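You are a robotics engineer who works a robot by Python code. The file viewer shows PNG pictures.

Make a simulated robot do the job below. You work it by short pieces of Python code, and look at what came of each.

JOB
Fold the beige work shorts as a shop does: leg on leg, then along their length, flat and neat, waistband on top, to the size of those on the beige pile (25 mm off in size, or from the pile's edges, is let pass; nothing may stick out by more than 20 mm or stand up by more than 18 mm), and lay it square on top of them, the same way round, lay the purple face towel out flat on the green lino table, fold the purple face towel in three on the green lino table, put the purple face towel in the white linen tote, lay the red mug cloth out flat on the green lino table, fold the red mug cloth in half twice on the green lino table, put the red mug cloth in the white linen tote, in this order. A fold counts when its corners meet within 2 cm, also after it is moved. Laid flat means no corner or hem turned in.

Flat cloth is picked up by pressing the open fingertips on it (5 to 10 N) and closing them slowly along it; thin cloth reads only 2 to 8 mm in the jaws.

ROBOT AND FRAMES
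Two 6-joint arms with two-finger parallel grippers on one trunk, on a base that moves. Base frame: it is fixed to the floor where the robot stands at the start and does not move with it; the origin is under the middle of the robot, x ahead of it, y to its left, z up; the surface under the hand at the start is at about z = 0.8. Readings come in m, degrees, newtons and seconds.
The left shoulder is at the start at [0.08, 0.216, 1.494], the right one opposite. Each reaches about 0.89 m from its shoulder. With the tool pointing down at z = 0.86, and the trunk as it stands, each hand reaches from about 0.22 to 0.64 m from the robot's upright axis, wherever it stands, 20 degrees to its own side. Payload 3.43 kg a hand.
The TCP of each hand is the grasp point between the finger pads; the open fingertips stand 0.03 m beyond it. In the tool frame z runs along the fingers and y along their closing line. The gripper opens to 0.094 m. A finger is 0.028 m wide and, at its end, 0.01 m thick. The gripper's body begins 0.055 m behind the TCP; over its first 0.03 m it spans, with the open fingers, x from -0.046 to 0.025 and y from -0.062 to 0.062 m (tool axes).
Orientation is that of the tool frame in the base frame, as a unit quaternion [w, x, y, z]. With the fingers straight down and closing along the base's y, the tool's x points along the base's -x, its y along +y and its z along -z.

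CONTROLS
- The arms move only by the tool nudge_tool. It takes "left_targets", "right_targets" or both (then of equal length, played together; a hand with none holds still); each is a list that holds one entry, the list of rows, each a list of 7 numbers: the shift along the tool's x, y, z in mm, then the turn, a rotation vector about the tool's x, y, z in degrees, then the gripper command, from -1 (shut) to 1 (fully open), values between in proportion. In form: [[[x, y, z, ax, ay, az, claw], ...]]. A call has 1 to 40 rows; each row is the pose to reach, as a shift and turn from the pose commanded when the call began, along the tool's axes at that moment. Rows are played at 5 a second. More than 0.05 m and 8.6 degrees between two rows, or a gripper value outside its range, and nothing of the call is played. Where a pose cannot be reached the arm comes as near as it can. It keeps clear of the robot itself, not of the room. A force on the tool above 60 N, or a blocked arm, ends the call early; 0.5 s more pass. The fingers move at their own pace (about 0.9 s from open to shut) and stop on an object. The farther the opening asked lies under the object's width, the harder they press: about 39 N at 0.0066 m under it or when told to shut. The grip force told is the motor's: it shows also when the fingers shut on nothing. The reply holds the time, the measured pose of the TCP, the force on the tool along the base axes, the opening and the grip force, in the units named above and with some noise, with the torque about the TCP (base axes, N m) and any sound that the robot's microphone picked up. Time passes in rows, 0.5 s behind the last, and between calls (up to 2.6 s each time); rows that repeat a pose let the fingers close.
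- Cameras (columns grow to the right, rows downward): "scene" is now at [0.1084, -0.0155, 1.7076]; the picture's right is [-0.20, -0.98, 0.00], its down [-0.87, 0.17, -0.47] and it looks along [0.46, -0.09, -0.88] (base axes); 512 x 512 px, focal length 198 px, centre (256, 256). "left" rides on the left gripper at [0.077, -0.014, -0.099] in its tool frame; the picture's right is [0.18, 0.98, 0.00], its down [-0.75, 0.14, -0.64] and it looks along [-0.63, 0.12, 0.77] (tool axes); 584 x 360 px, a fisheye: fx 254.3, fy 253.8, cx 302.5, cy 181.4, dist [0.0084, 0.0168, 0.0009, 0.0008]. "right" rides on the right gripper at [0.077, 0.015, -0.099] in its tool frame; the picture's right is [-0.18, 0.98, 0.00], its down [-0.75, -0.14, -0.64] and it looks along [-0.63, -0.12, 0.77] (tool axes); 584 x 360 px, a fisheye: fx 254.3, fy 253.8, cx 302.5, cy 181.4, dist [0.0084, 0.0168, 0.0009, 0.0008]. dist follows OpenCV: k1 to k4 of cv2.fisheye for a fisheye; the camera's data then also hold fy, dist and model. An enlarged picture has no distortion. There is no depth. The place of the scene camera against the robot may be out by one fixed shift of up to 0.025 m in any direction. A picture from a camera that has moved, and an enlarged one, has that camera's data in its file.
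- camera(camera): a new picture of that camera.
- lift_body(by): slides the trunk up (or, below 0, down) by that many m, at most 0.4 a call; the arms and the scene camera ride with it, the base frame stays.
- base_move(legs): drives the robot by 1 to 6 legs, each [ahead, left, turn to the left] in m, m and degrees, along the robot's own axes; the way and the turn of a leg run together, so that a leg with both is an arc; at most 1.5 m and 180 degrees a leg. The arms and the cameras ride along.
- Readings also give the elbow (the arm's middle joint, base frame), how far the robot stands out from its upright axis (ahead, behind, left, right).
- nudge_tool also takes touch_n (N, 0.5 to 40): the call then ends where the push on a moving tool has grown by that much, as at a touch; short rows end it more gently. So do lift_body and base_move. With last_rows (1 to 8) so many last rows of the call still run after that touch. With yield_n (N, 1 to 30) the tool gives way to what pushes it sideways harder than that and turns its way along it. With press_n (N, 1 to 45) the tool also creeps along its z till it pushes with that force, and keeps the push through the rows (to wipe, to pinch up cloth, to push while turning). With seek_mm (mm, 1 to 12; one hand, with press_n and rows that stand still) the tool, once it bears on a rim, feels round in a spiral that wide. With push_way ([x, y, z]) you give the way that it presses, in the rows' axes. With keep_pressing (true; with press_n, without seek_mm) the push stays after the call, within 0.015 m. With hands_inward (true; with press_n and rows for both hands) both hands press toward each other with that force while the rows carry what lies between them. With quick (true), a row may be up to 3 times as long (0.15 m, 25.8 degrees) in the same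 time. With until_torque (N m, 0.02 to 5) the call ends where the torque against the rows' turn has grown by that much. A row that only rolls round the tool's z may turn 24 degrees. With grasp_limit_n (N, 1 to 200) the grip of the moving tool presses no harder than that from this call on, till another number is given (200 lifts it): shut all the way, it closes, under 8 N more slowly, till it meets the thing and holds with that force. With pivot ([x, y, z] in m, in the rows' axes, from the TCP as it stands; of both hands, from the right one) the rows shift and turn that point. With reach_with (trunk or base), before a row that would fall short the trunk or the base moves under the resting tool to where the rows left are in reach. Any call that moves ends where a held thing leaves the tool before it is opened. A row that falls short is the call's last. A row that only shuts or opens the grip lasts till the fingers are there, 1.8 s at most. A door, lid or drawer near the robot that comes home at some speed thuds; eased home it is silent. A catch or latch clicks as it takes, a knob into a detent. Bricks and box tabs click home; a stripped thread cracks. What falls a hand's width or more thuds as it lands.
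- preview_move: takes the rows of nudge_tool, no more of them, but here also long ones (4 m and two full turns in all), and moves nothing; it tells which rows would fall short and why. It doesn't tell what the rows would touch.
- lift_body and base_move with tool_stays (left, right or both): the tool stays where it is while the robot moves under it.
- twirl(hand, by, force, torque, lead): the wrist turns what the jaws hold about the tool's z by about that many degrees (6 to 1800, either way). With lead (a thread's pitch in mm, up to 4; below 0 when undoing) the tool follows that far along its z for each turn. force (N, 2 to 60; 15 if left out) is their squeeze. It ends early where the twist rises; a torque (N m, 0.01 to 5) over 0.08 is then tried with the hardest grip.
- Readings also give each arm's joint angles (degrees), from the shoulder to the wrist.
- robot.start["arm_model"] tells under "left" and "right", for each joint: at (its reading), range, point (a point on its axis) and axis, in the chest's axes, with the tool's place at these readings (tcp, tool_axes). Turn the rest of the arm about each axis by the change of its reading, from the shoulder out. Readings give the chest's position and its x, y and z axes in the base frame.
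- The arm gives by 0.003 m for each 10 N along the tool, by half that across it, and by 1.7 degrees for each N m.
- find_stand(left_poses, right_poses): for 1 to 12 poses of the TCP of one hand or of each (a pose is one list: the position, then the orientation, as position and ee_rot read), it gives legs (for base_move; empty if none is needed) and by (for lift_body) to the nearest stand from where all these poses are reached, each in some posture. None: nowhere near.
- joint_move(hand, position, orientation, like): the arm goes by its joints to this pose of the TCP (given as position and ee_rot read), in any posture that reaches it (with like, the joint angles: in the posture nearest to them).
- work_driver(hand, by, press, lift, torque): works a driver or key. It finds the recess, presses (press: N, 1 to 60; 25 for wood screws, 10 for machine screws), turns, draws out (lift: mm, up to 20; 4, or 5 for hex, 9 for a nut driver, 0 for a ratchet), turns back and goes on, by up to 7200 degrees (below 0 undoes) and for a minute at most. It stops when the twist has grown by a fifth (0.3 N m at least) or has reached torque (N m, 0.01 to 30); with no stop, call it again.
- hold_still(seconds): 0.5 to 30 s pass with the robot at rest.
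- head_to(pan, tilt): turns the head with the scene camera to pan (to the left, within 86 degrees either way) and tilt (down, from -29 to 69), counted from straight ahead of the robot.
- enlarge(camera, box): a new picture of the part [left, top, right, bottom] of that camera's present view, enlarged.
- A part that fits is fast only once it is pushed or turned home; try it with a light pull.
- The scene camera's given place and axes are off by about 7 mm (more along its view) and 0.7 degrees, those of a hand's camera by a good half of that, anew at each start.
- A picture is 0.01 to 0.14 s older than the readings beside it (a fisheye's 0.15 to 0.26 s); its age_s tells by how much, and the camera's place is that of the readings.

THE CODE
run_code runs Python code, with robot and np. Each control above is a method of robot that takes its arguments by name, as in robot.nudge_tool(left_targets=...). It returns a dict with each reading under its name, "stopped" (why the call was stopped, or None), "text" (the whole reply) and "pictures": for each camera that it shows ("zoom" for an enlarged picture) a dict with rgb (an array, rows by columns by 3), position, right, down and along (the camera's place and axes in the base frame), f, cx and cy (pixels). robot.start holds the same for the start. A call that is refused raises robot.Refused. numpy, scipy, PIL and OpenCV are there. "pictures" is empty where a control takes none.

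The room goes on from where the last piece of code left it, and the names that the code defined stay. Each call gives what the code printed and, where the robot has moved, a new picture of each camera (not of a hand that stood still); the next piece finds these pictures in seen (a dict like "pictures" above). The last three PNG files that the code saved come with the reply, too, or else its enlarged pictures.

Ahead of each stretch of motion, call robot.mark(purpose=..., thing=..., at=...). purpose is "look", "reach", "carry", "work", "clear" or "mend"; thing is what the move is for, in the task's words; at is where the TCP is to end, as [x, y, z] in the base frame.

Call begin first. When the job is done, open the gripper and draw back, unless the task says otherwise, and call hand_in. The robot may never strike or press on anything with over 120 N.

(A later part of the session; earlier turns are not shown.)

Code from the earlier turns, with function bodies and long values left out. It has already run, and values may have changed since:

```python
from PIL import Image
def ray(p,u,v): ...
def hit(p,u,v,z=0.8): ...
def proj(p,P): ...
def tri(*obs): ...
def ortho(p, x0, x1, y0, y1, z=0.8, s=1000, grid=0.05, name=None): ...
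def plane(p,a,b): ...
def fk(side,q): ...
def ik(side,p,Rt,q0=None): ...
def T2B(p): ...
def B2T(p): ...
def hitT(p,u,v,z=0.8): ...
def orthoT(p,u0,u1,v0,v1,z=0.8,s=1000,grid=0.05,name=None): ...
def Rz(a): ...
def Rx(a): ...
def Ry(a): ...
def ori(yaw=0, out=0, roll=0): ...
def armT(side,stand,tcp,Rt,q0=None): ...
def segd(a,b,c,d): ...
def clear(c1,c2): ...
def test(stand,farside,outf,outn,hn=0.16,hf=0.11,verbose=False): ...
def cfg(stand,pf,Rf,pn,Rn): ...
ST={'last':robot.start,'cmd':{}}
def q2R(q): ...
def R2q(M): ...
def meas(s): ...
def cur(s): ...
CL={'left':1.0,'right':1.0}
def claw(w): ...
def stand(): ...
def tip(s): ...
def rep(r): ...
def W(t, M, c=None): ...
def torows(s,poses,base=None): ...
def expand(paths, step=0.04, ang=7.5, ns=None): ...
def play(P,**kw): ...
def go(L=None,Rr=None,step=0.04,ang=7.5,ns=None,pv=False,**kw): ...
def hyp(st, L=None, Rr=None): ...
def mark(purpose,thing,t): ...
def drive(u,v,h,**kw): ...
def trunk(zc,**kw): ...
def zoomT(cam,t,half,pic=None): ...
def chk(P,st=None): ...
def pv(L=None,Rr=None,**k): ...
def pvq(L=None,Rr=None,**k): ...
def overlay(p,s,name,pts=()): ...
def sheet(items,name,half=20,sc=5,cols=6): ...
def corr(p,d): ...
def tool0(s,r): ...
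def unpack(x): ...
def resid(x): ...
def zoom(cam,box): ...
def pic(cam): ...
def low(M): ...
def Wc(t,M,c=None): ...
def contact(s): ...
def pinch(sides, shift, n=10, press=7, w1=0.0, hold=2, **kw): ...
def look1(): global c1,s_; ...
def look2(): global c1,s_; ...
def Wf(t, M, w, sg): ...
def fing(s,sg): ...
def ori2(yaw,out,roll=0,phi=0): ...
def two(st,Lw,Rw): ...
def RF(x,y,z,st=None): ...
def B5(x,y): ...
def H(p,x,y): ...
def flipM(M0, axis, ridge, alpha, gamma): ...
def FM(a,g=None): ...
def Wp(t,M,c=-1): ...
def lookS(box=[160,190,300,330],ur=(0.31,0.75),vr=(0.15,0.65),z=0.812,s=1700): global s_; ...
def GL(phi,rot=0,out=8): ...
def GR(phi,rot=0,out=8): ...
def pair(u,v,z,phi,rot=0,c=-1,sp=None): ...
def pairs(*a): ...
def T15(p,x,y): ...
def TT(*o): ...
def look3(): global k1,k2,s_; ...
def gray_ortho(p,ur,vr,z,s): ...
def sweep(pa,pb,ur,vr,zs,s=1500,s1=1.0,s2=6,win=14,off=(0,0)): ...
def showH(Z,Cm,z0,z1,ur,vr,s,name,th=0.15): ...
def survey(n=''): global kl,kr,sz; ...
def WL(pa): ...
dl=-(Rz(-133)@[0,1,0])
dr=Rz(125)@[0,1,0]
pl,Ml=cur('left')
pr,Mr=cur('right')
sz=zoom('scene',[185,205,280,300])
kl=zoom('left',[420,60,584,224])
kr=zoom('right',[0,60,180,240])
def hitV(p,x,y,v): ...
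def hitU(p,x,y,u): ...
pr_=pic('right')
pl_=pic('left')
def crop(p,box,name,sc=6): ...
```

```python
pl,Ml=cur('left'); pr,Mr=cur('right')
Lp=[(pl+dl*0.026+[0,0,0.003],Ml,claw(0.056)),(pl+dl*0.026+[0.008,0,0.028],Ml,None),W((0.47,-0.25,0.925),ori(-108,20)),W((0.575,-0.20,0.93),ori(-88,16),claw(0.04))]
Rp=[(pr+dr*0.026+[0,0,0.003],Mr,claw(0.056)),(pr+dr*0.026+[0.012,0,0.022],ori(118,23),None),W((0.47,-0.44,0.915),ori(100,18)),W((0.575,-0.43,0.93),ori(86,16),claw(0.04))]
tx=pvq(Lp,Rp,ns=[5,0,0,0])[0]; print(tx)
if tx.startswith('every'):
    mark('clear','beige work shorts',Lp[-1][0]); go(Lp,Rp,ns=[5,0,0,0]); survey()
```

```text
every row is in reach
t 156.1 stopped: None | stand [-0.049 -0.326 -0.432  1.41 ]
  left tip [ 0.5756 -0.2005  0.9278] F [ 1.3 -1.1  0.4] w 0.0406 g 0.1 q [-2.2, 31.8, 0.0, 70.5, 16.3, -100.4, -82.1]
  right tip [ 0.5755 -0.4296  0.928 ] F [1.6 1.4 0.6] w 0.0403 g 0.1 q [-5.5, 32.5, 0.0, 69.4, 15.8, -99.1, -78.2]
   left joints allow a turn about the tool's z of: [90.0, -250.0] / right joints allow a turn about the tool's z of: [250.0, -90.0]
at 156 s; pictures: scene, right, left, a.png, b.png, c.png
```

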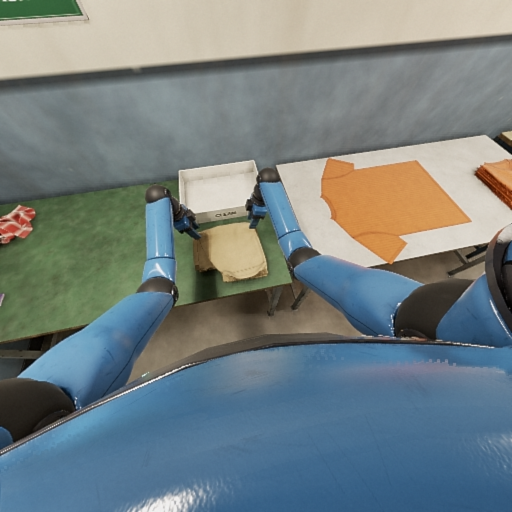

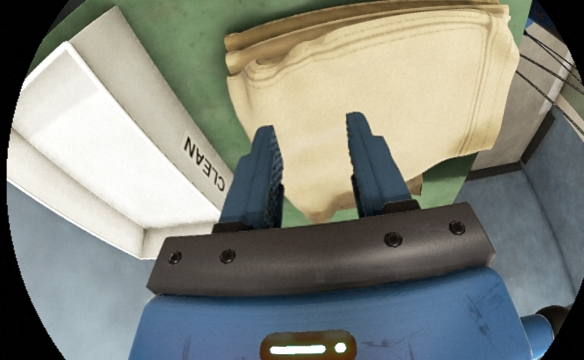

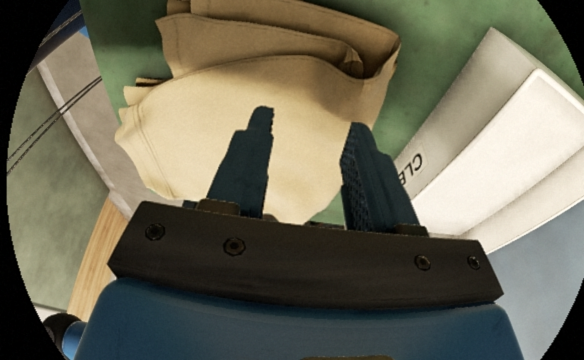

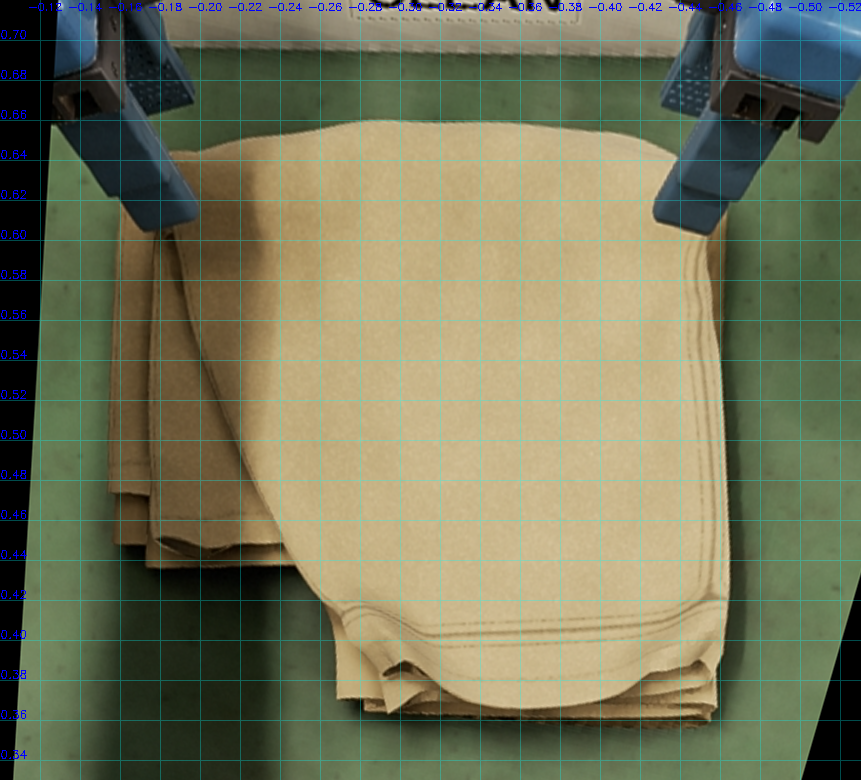

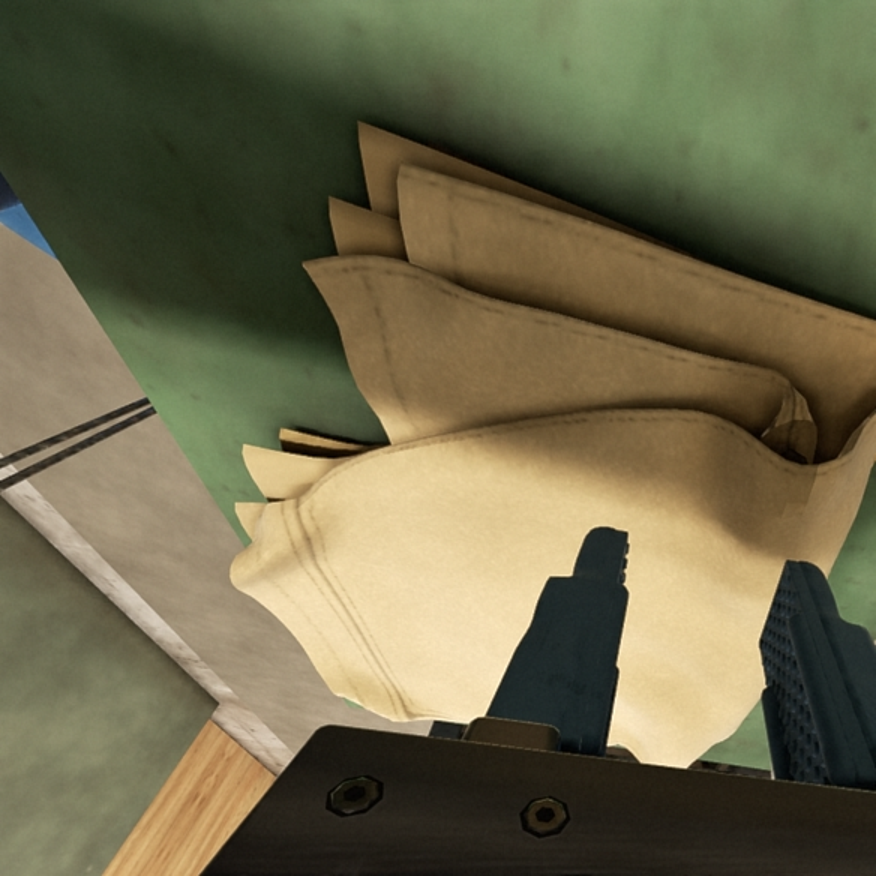

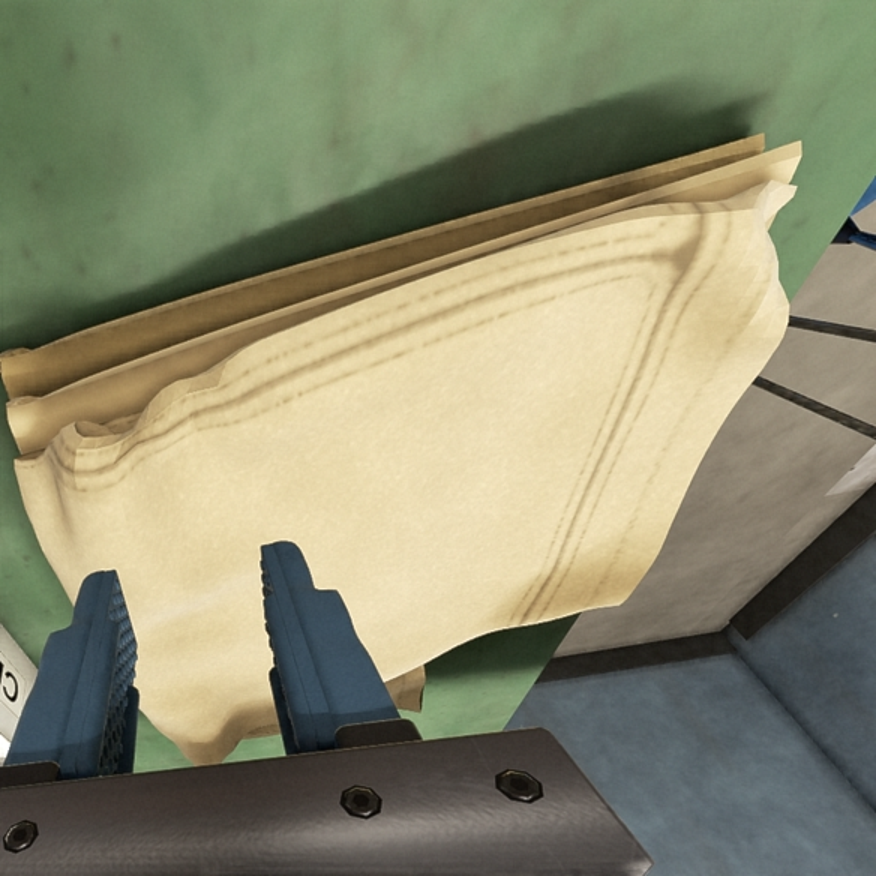

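```python
print('far left',TT(T15(kl,808,463),T15(kr,205,768)))
for z in (0.86,0.87,0.88): print(z,'FL',hitT(*T15(kl,808,463),z),'FR',hitT(*T15(kr,85,490),z),hitT(*T15(kr,60,460),z))
def Opx(i,j,u1=0.72,v1=-0.1,s=2000,z=0.845):  # ortho pixel -> scene zoom pixel
    return (sz,*proj(sz,T2B([u1-j/s,v1-i/s,z])))
print('waist L',TT(Opx(404,660),T15(kl,230,575),T15(kr,622,605)))
print('waist R',TT(Opx(697,660),T15(kr,789,320),T15(kl,335,694)))
print('hem',TT(Opx(153,538),T15(kl,303,264)))
print('B',TT(Opx(388,713),T15(kl,234,502)))
```

```text
far left (array([ 0.6113, -0.1864,  0.8741]), [[6.7, 3.0], [2.8, -1.3]])
0.86 FL [ 0.6121 -0.1936  0.86  ] FR [ 0.6146 -0.4299  0.86  ] [ 0.6186 -0.4442  0.86  ]
0.87 FL [ 0.6088 -0.188   0.87  ] FR [ 0.6114 -0.4362  0.87  ] [ 0.6152 -0.4497  0.87  ]
0.88 FL [ 0.6055 -0.1824  0.88  ] FR [ 0.6081 -0.4426  0.88  ] [ 0.6117 -0.4552  0.88  ]
waist L (array([ 0.3783, -0.3029,  0.8701]), [[-0.2, 1.2], [-0.7, 1.7], [-2.1, -0.2]])
waist R (array([ 0.3796, -0.4346,  0.8596]), [[-13.5, 7.8], [14.0, -18.9], [5.3, 7.3]])
hem (array([ 0.4486, -0.1768,  0.8489]), [[-0.6, 0.6], [1.4, 2.0]])
B (array([ 0.3674, -0.2927,  0.8335]), [[-0.7, 0.9], [1.3, 1.2]])
at 156 s; pictures: none, as the robot has not moved
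```

```python
import inspect
survey()
```

```text
at 156 s; pictures: a.png, b.png, c.png
```

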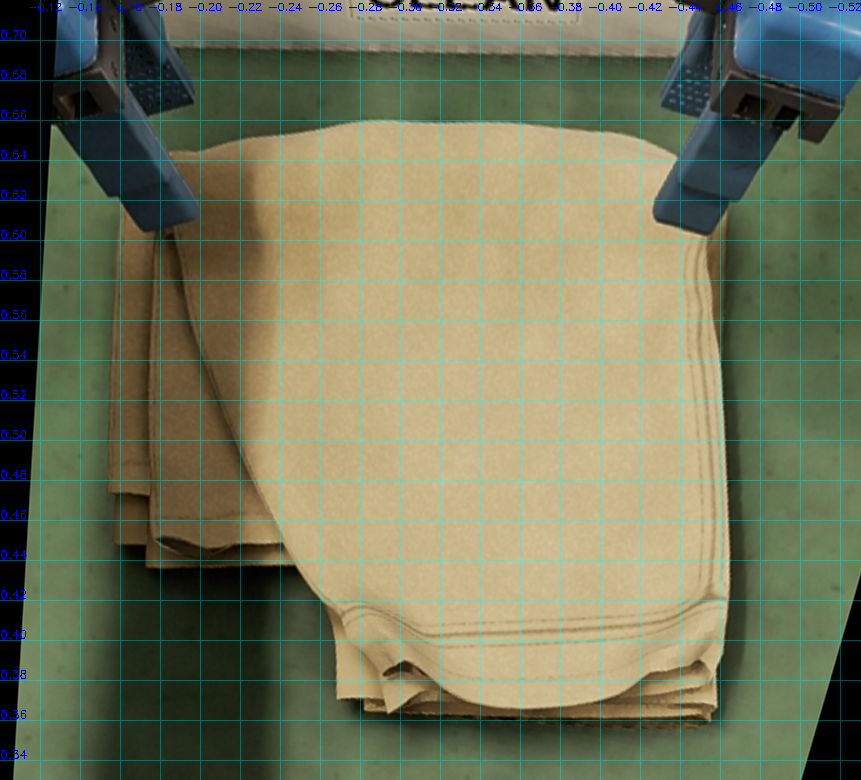

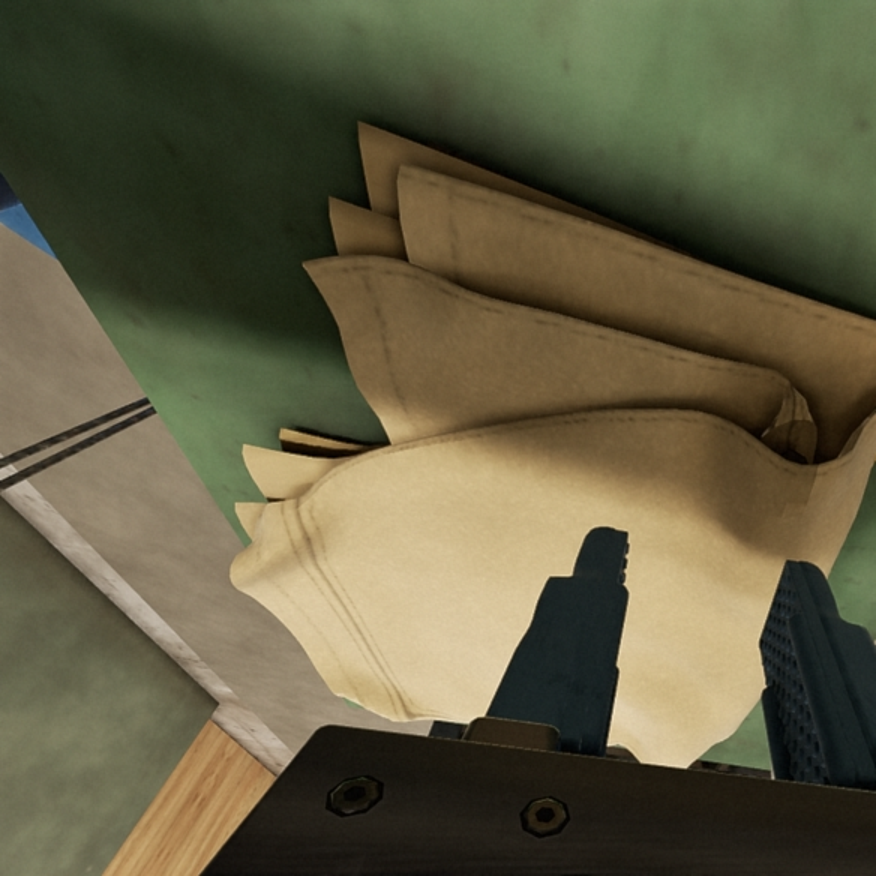

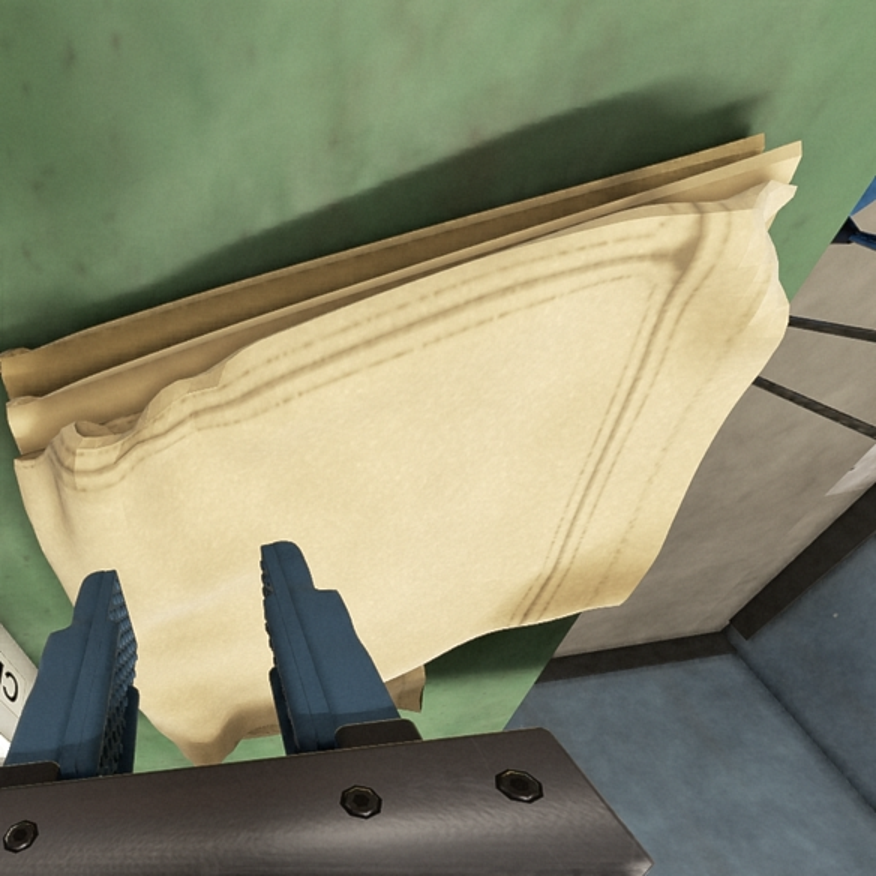

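```python
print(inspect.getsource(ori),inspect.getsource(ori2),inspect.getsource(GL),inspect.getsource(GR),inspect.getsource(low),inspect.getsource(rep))
ML=GL(8,0,8); MR=GR(8,0,8)
print(ML.round(2),MR.round(2))
L=[Wc([0.600,-0.190,0.895],ML,-1),Wc([0.612,-0.188,0.845],ML,-1)]
Rr=[Wc([0.603,-0.440,0.895],MR,-1),Wc([0.612,-0.442,0.845],MR,-1)]
t,P=pvq(L,Rr,step=0.02); print(t); chk(P)
```

```text
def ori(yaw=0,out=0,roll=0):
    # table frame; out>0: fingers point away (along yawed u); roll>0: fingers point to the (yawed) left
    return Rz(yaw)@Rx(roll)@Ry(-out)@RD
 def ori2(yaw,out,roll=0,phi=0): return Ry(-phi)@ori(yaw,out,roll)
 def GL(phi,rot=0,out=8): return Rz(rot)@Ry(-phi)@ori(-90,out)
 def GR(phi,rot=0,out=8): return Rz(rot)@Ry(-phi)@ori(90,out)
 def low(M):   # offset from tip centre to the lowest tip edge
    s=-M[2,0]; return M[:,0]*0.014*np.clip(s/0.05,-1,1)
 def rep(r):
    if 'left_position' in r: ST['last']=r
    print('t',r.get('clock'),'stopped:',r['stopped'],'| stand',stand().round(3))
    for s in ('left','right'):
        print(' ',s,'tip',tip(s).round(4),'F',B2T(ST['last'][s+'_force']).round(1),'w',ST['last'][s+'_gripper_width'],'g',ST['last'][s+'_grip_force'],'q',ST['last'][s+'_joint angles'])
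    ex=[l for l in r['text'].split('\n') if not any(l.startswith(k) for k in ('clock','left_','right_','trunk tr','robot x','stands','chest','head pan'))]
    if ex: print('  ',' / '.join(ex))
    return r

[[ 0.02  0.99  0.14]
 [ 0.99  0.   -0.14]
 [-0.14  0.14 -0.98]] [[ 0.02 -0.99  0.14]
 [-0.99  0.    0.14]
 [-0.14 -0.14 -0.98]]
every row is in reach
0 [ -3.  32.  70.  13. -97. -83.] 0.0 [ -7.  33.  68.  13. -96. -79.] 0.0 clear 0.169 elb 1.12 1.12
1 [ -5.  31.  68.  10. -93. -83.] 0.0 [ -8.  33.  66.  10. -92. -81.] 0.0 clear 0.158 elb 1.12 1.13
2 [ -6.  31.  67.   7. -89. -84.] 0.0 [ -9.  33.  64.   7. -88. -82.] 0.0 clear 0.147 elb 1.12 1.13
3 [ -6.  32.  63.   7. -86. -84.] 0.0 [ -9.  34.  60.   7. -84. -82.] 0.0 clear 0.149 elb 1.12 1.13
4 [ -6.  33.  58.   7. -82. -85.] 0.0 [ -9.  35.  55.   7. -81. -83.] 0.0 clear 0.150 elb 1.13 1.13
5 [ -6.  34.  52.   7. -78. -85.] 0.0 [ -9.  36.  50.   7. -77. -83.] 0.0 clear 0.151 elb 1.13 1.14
at 156 s; pictures: scene
```

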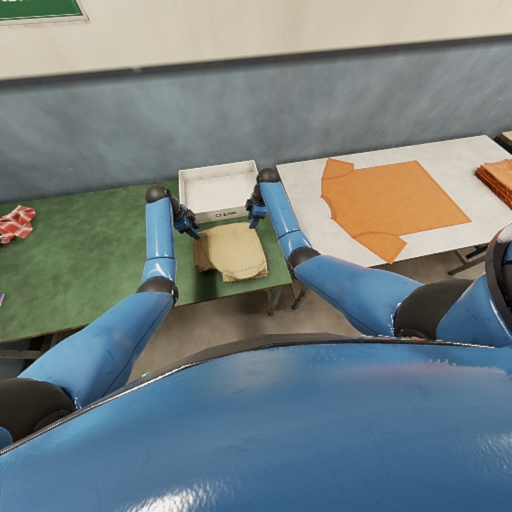

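```python
mark('work','beige work shorts: pat the fold flat',[0.612,-0.188,0.875])
go([Wc([0.600,-0.190,0.897],ML,-1)],[Wc([0.603,-0.440,0.897],MR,-1)],step=0.014)
r=go([Wc([0.612,-0.188,0.834],ML,-1)],[Wc([0.612,-0.442,0.834],MR,-1)],step=0.008,touch_n=14)
print(contact('left'),contact('right'))
survey()
```

```text
t 157.3 stopped: None | stand [-0.048 -0.325 -0.432  1.41 ]
  left tip [ 0.6007 -0.205   0.8965] F [-1.7 -1.8  0.8] w 0.0 g 30.1 q [-6.1, 31.1, 0.0, 66.9, 7.2, -89.2, -83.6]
  right tip [ 0.6039 -0.4255  0.8957] F [0.7 0.8 0.2] w 0.0 g 29.1 q [-9.2, 33.2, 0.0, 63.3, 6.6, -87.7, -81.6]
   left joints allow a turn about the tool's z of: [80.0, -250.0] / right joints allow a turn about the tool's z of: [250.0, -90.0]
t 160.6 stopped: stopped in row 9 (right hand): the force on the tool changed by as much as was asked; the commanded pose now lies on the row's line, as far along as the tool got | stand [-0.051 -0.326 -0.437  1.41 ]
  left tip [ 0.6125 -0.2031  0.8425] F [ 0.  -3.1  4.1] w 0.0 g 30.2 q [-5.7, 34.8, 0.0, 50.7, 7.6, -76.6, -85.7]
  right tip [ 0.6122 -0.4277  0.8442] F [-0.6  1.4  6.2] w 0.0 g 29.4 q [-8.8, 36.4, 0.0, 48.2, 7.1, -75.7, -83.5]
   left joints allow a turn about the tool's z of: [80.0, -250.0] / right joints allow a turn about the tool's z of: [250.0, -80.0] / stopped in row 9 (right hand): the force on the tool changed by as much as was asked; the commanded pose now lies on the row's line, as far along as the tool got
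[ 0.6128 -0.1893  0.8405] [ 0.6125 -0.4415  0.8422]
at 161 s; pictures: scene, right, left, a.png, b.png, c.png
```

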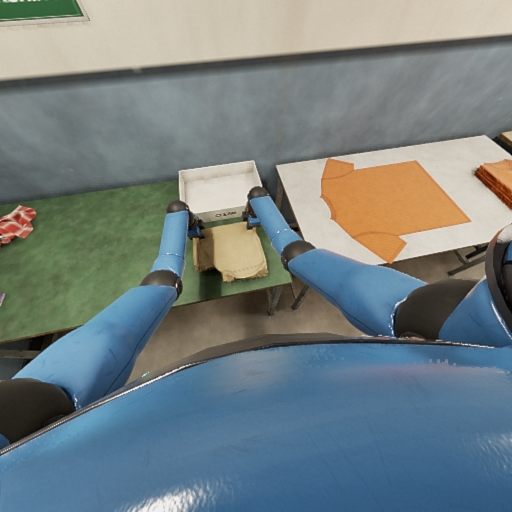

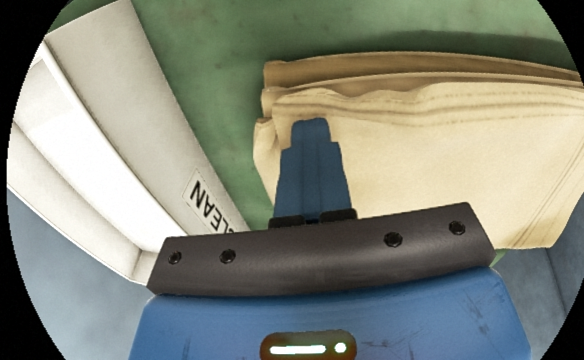

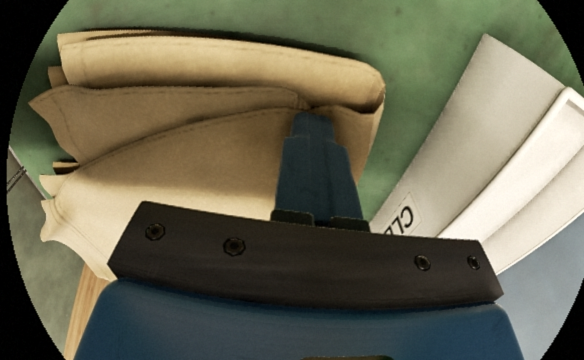

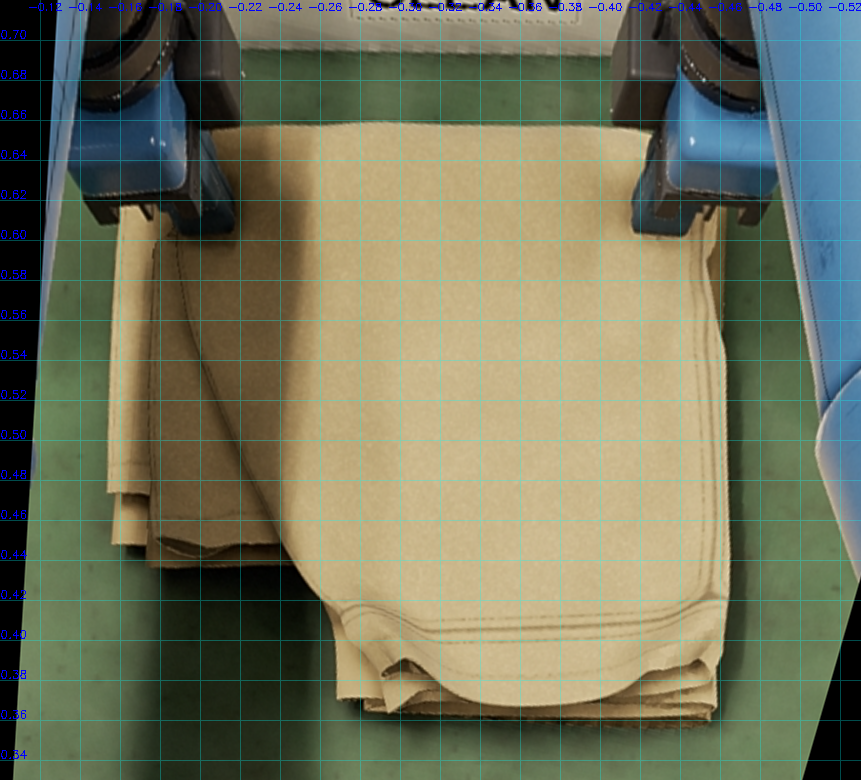

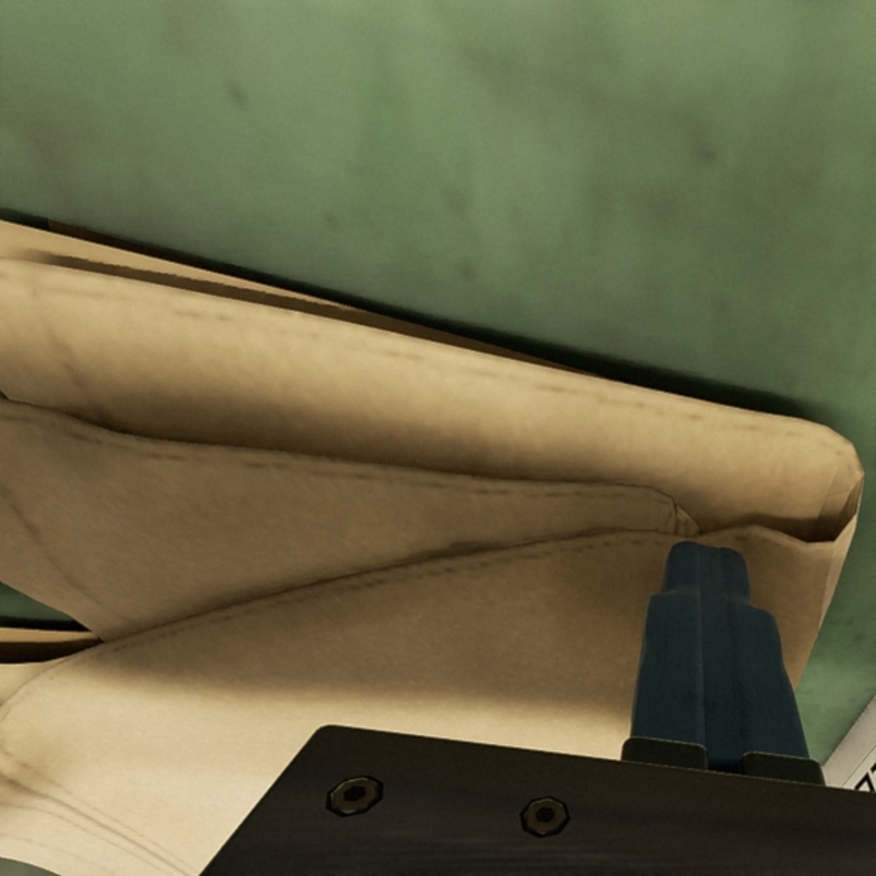

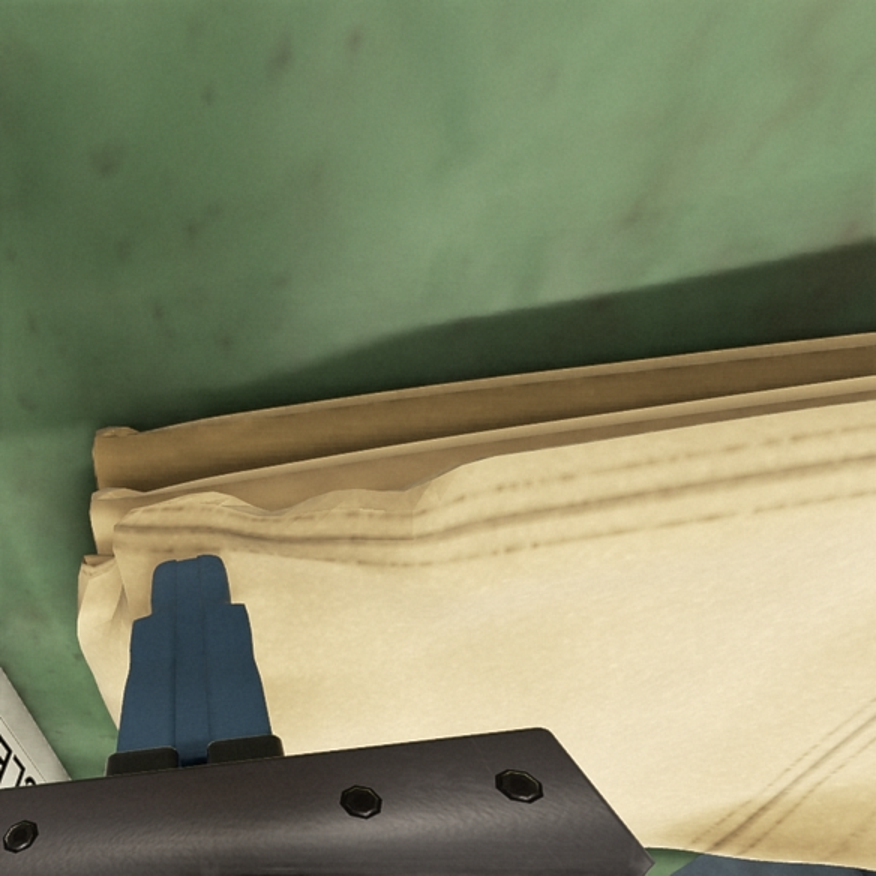

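```python
P={s:[(*cur(s),-1)]*7 for s in ('left','right')}
play(P,press_n=16)
print(contact('left'),contact('right'))
mark('reach','beige work shorts: waistband',[0.50,-0.25,0.94])
# next presses: waistband arches; hands must keep apart, so left leans in from the left
ML2=GL(0,0,20); MR2=GR(0,0,20)
L=[Wc([0.610,-0.189,0.885],ML,-1),Wc([0.56,-0.2,0.925],GL(4,0,14),-1)]
Rr=[Wc([0.610,-0.441,0.885],MR,-1),Wc([0.56,-0.44,0.925],GR(4,0,14),-1)]
t,P=pvq(L,Rr,step=0.03); print(t)
play(P); survey()
```

```text
t 162.3 stopped: None | stand [-0.054 -0.326 -0.432  1.41 ]
  left tip [ 0.6124 -0.2037  0.8404] F [ 1.3  0.7 16. ] w 0.0 g 30.0 q [-5.8, 35.3, 0.0, 49.1, 7.5, -75.4, -85.7]
  right tip [ 0.6123 -0.4272  0.8428] F [-2.2 -2.9 15. ] w 0.0 g 29.4 q [-8.9, 36.8, 0.0, 46.8, 6.9, -74.5, -83.5]
   left joints allow a turn about the tool's z of: [80.0, -250.0] / right joints allow a turn about the tool's z of: [250.0, -80.0]
[ 0.6127 -0.1898  0.8385] [ 0.6126 -0.4411  0.8409]
every row is in reach
t 163.9 stopped: None | stand [-0.048 -0.326 -0.432  1.41 ]
  left tip [ 0.5608 -0.2144  0.9203] F [ 0.6  1.2 -1.1] w 0.0 g 30.0 q [-4.9, 27.4, 0.0, 77.0, 13.5, -99.4, -82.5]
  right tip [ 0.5605 -0.4254  0.9193] F [ 1.2  0.2 -0.9] w 0.0 g 29.4 q [-7.1, 28.0, 0.0, 75.8, 13.5, -98.3, -81.0]
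   left joints allow a turn about the tool's z of: [90.0, -250.0] / right joints allow a turn about the tool's z of: [250.0, -90.0]
at 164 s; pictures: scene, right, left, a.png, b.png, c.png
```

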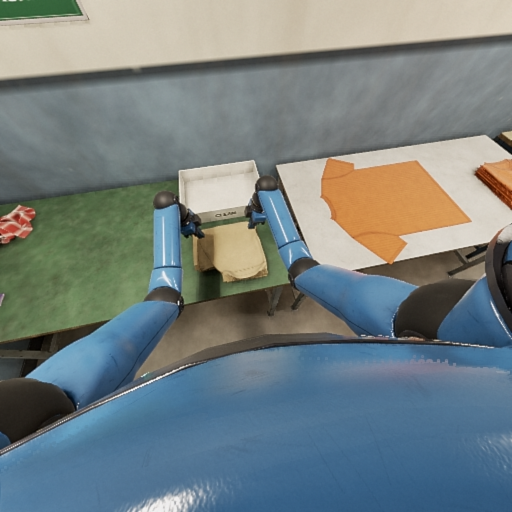

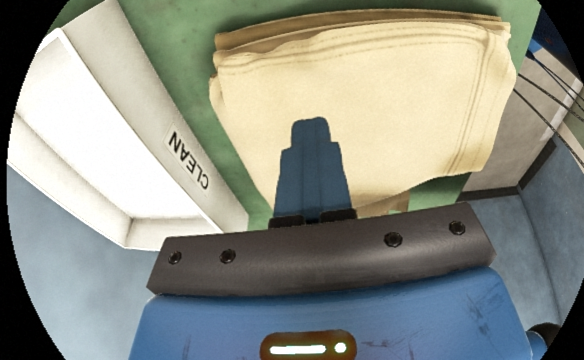

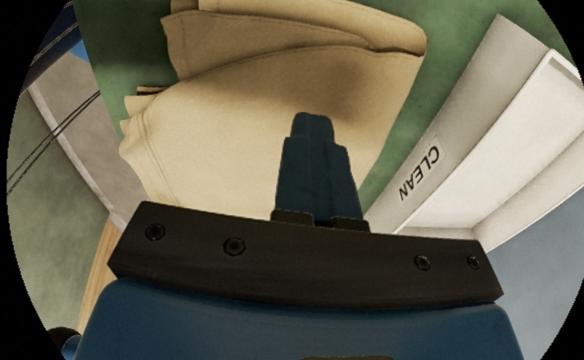

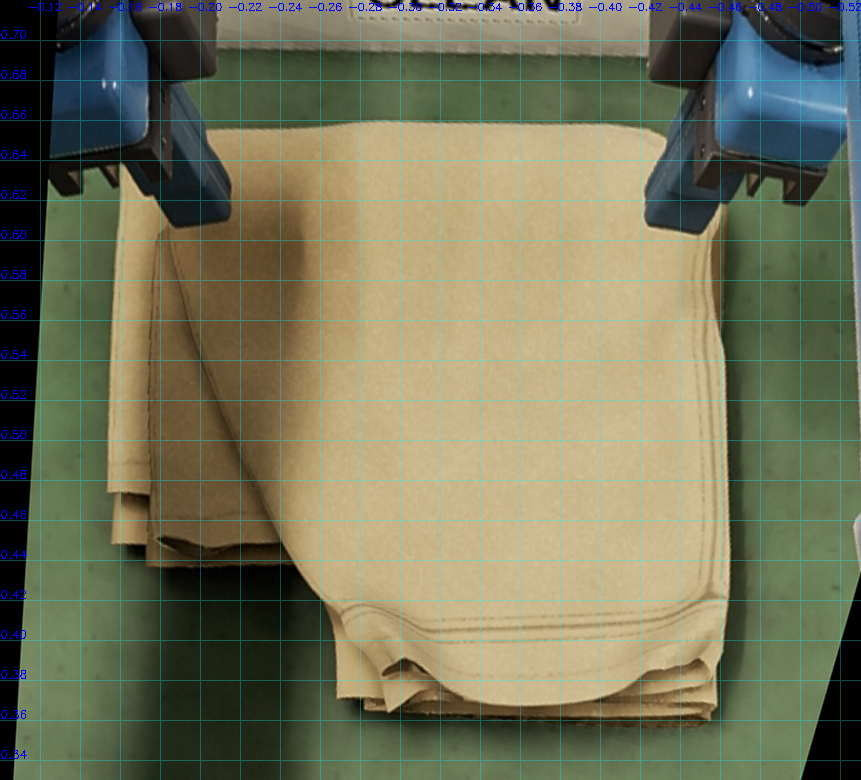

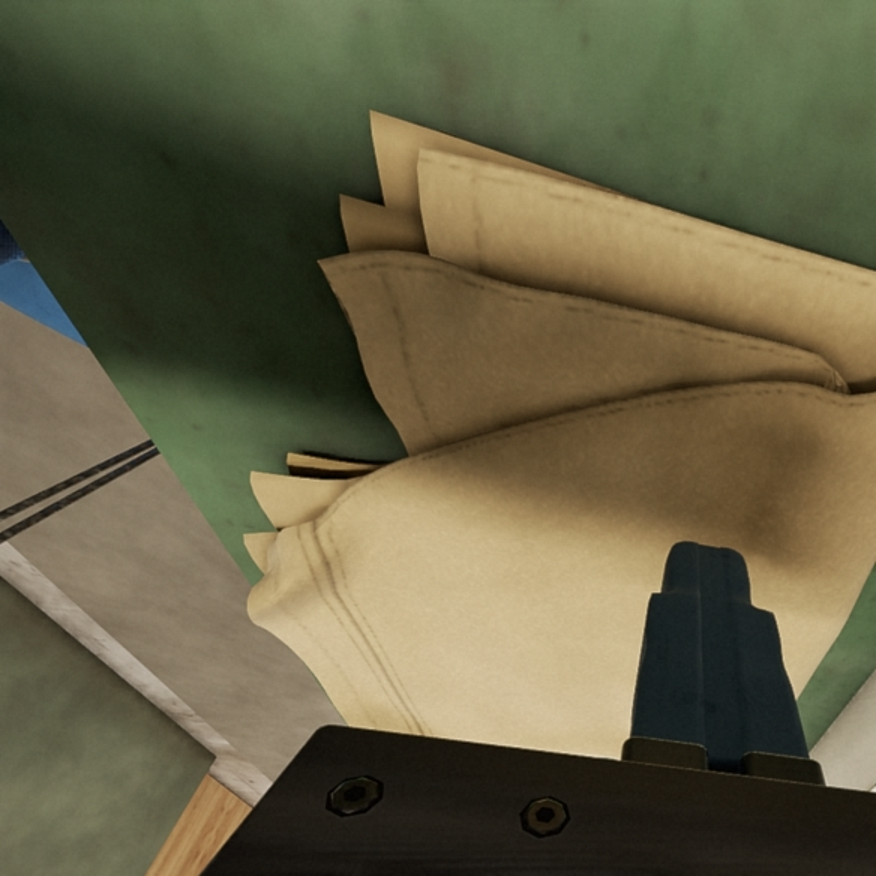

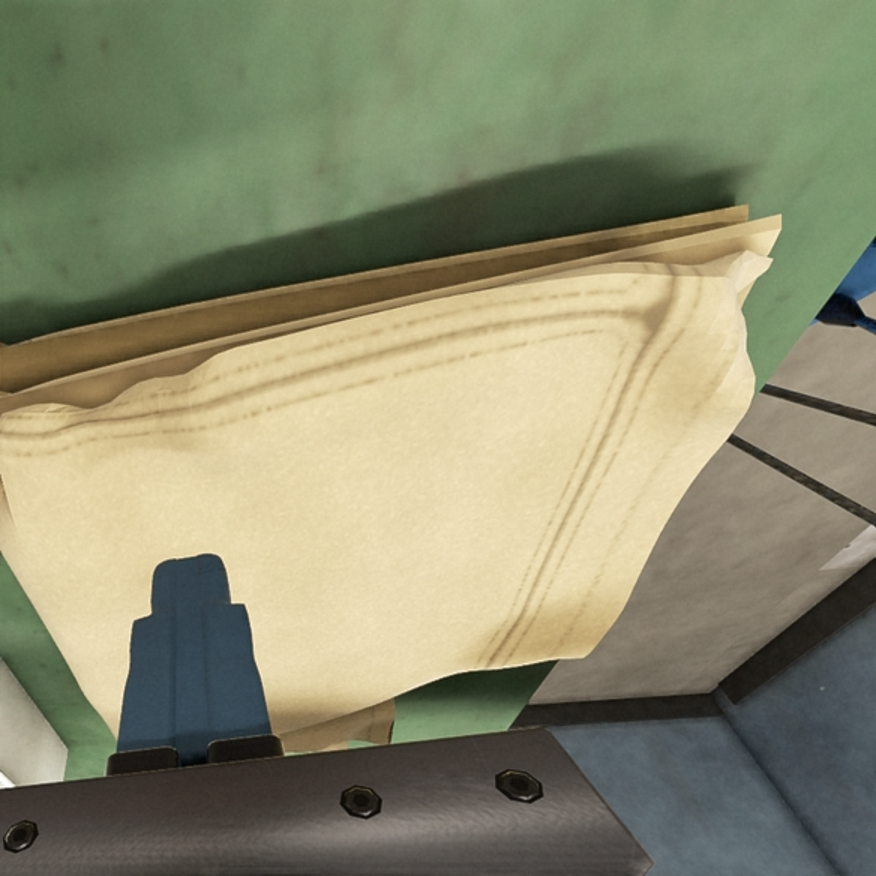

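```python
z1=zoom('scene',[215,255,275,290]); Image.fromarray(z1['rgb']).resize((1000,1000*z1['rgb'].shape[0]//z1['rgb'].shape[1]),Image.BICUBIC).save('a.png')
ML2=GL(0,0,8); MR2=GR(0,0,8)
L=[Wc([0.40,-0.315,0.885],ML2,-1),Wc([0.384,-0.322,0.853],ML2,-1),Wc([0.380,-0.290,0.848],ML2,-1)]
Rr=[Wc([0.40,-0.435,0.885],MR2,-1),Wc([0.384,-0.432,0.853],MR2,-1),Wc([0.380,-0.452,0.848],MR2,-1)]
t,P=pvq(L,Rr,step=[0.04,0.02,0.012]); print(t); chk(P)
```

```text
every row is in reach
0 [  -8.   24.   82.   12. -101.  -79.] 0.0 [  -8.   24.   81.   13. -101.  -80.] 0.0 clear 0.131 elb 1.09 1.09
1 [ -11.   20.   87.   11. -102.  -76.] 0.0 [  -9.   20.   87.   12. -102.  -79.] 0.0 clear 0.108 elb 1.08 1.08
2 [ -14.   17.   90.   10. -103.  -73.] 0.0 [ -10.   16.   92.   11. -104.  -78.] 0.0 clear 0.086 elb 1.07 1.07
3 [ -18.   14.   93.    9. -103.  -69.] 0.0 [ -11.   12.   96.   10. -105.  -77.] 0.0 clear 0.063 elb 1.07 1.06
4 [ -22.   12.   96.    8. -104.  -65.] 0.0 [ -12.    9.  100.    9. -106.  -75.] 0.0 clear 0.040 elb 1.06 1.06
5 [ -26.   10.   98.    7. -104.  -61.] 0.0 [ -14.    5.  104.    8. -107.  -74.] 0.0 clear 0.017 elb 1.06 1.05
6 [ -27.    8.   97.    7. -101.  -61.] 0.0 [ -14.    3.  103.    8. -104.  -74.] 0.0 clear 0.012 elb 1.06 1.05
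7 [-28.   7.  95.   7. -98. -60.] 0.0 [ -15.    2.  102.    8. -101.  -74.] 0.0 clear 0.007 elb 1.06 1.05
8 [-27.   6.  96.   7. -99. -61.] 0.0 [ -14.    1.  102.    8. -101.  -75.] 0.0 clear 0.025 elb 1.05 1.05
9 [-26.   5.  97.   7. -99. -62.] 0.0 [ -13.    1.  102.    8. -101.  -76.] 0.0 clear 0.042 elb 1.05 1.05
10 [-24.   4.  98.   7. -99. -64.] 0.0 [ -12.    0.  102.    8. -101.  -77.] 0.0 clear 0.059 elb 1.05 1.05
at 164 s; pictures: scene, a.png
```

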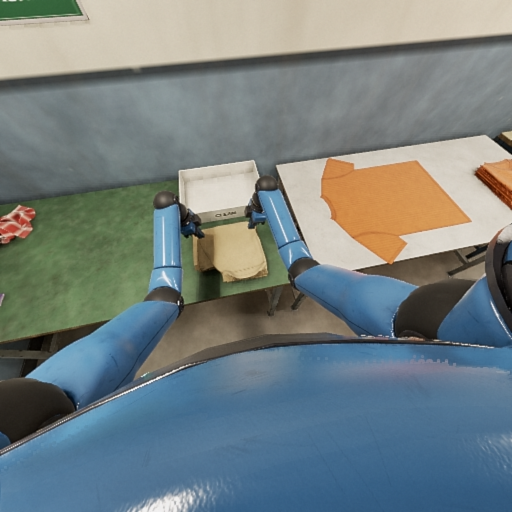

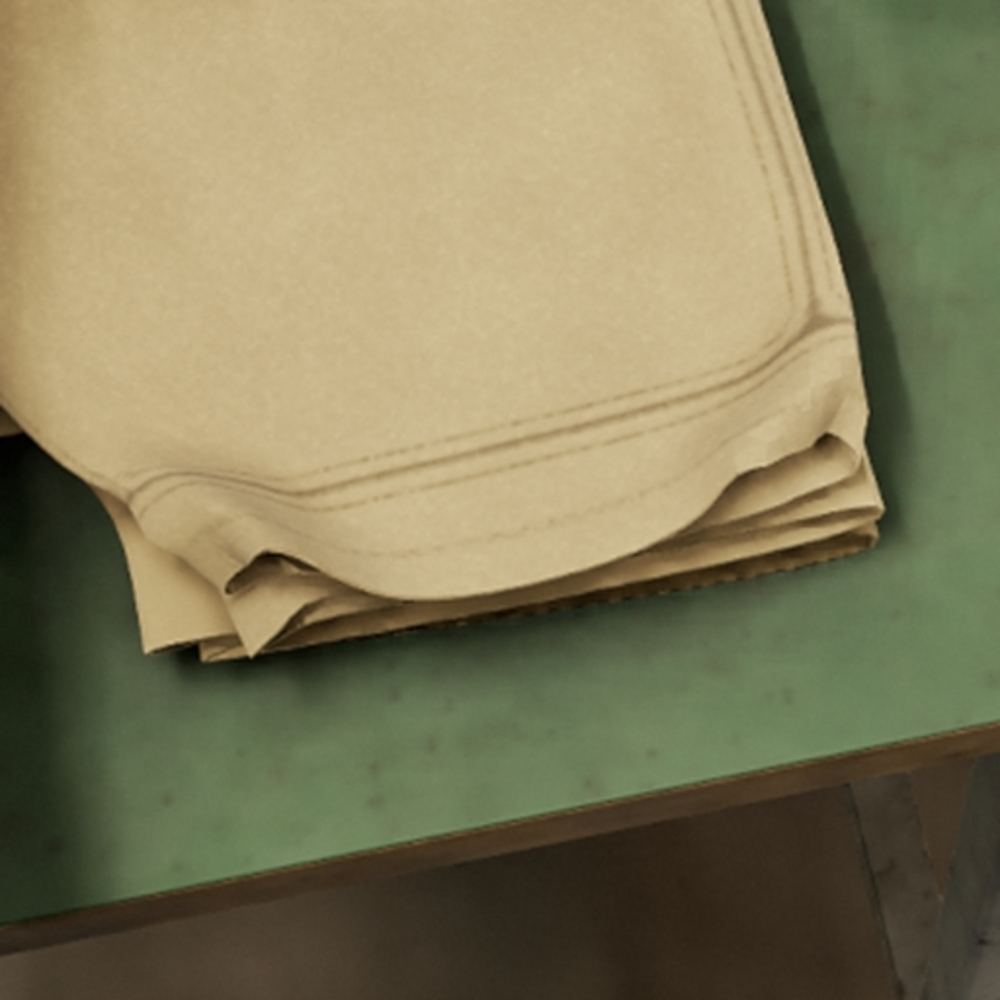

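```python
ML2=GL(0,0,14); MR2=GR(0,0,14)
L=[Wc([0.40,-0.305,0.888],ML2,-1),Wc([0.383,-0.316,0.866],ML2,-1),Wc([0.380,-0.298,0.856],ML2,-1)]
Rr=[Wc([0.40,-0.440,0.888],MR2,-1),Wc([0.383,-0.436,0.866],MR2,-1),Wc([0.380,-0.448,0.856],MR2,-1)]
t,P=pvq(L,Rr,step=[0.04,0.015,0.011]); print(t); chk(P)
if t.startswith('every'):
    mark('work','beige work shorts: pat the waistband flat',[0.380,-0.283,0.87])
    play(P)
    go([Wc([0.378,-0.282,0.834],ML2,-1)],[Wc([0.378,-0.456,0.834],MR2,-1)],step=0.007,touch_n=10)
    print(contact('left'),contact('right'))
    survey()
```

```text
every row is in reach
0 [  -8.   23.   83.   13. -101.  -79.] 0.0 [  -7.   23.   83.   14. -101.  -80.] 0.0 clear 0.133 elb 1.09 1.09
1 [ -11.   18.   89.   13. -102.  -76.] 0.0 [  -8.   18.   89.   14. -103.  -79.] 0.0 clear 0.113 elb 1.08 1.08
2 [ -14.   14.   93.   13. -103.  -72.] 0.0 [  -8.   13.   95.   14. -104.  -78.] 0.0 clear 0.092 elb 1.07 1.07
3 [ -18.   11.   97.   13. -103.  -68.] 0.0 [  -9.    9.  100.   14. -106.  -77.] 0.0 clear 0.072 elb 1.06 1.06
4 [ -22.    7.  101.   13. -102.  -64.] 0.0 [  -9.    4.  105.   14. -106.  -77.] 0.0 clear 0.051 elb 1.06 1.05
5 [ -23.    6.  100.   13. -100.  -63.] 0.0 [ -10.    2.  105.   14. -104.  -77.] 0.0 clear 0.044 elb 1.05 1.05
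6 [-24.   5. 100.  13. -98. -63.] 0.0 [ -10.    1.  104.   14. -103.  -77.] 0.0 clear 0.036 elb 1.05 1.05
7 [-23.   4. 100.  13. -98. -64.] 0.0 [ -10.    0.  104.   14. -102.  -78.] 0.0 clear 0.051 elb 1.05 1.05
8 [-22.   3. 100.  13. -98. -65.] 0.0 [  -9.   -0.  104.   14. -101.  -79.] 0.0 clear 0.066 elb 1.05 1.05
t 166.2 stopped: None | stand [-0.048 -0.325 -0.437  1.41 ]
  left tip [ 0.3796 -0.3117  0.859 ] F [ 2.8 -2.5 -0.2] w 0.0 g 29.7 q [-22.2, 3.0, 0.0, 100.2, 13.0, -97.1, -64.8]
  right tip [ 0.3804 -0.4355  0.8595] F [-0.1  1.5  0.9] w 0.0 g 29.5 q [-8.4, -0.1, 0.0, 103.9, 14.2, -101.3, -79.0]
   left joints allow a turn about the tool's z of: [100.0, -230.0] / right joints allow a turn about the tool's z of: [250.0, -90.0]
t 167.8 stopped: None | stand [-0.049 -0.326 -0.437  1.41 ]
  left tip [ 0.3785 -0.297   0.8386] F [ 0.3 -1.3  4.9] w 0.0 g 30.4 q [-20.0, 1.8, 0.0, 97.8, 13.3, -94.2, -67.7]
  right tip [ 0.3781 -0.4437  0.838 ] F [1.3 1.7 1.5] w 0.0 g 29.6 q [-7.1, -0.9, 0.0, 100.8, 14.1, -97.9, -81.2]
   left joints allow a turn about the tool's z of: [100.0, -240.0] / right joints allow a turn about the tool's z of: [250.0, -90.0]
[ 0.3785 -0.2834  0.8352] [ 0.3781 -0.4572  0.8346]
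at 168 s; pictures: scene, right, left, a.png, b.png, c.png
```

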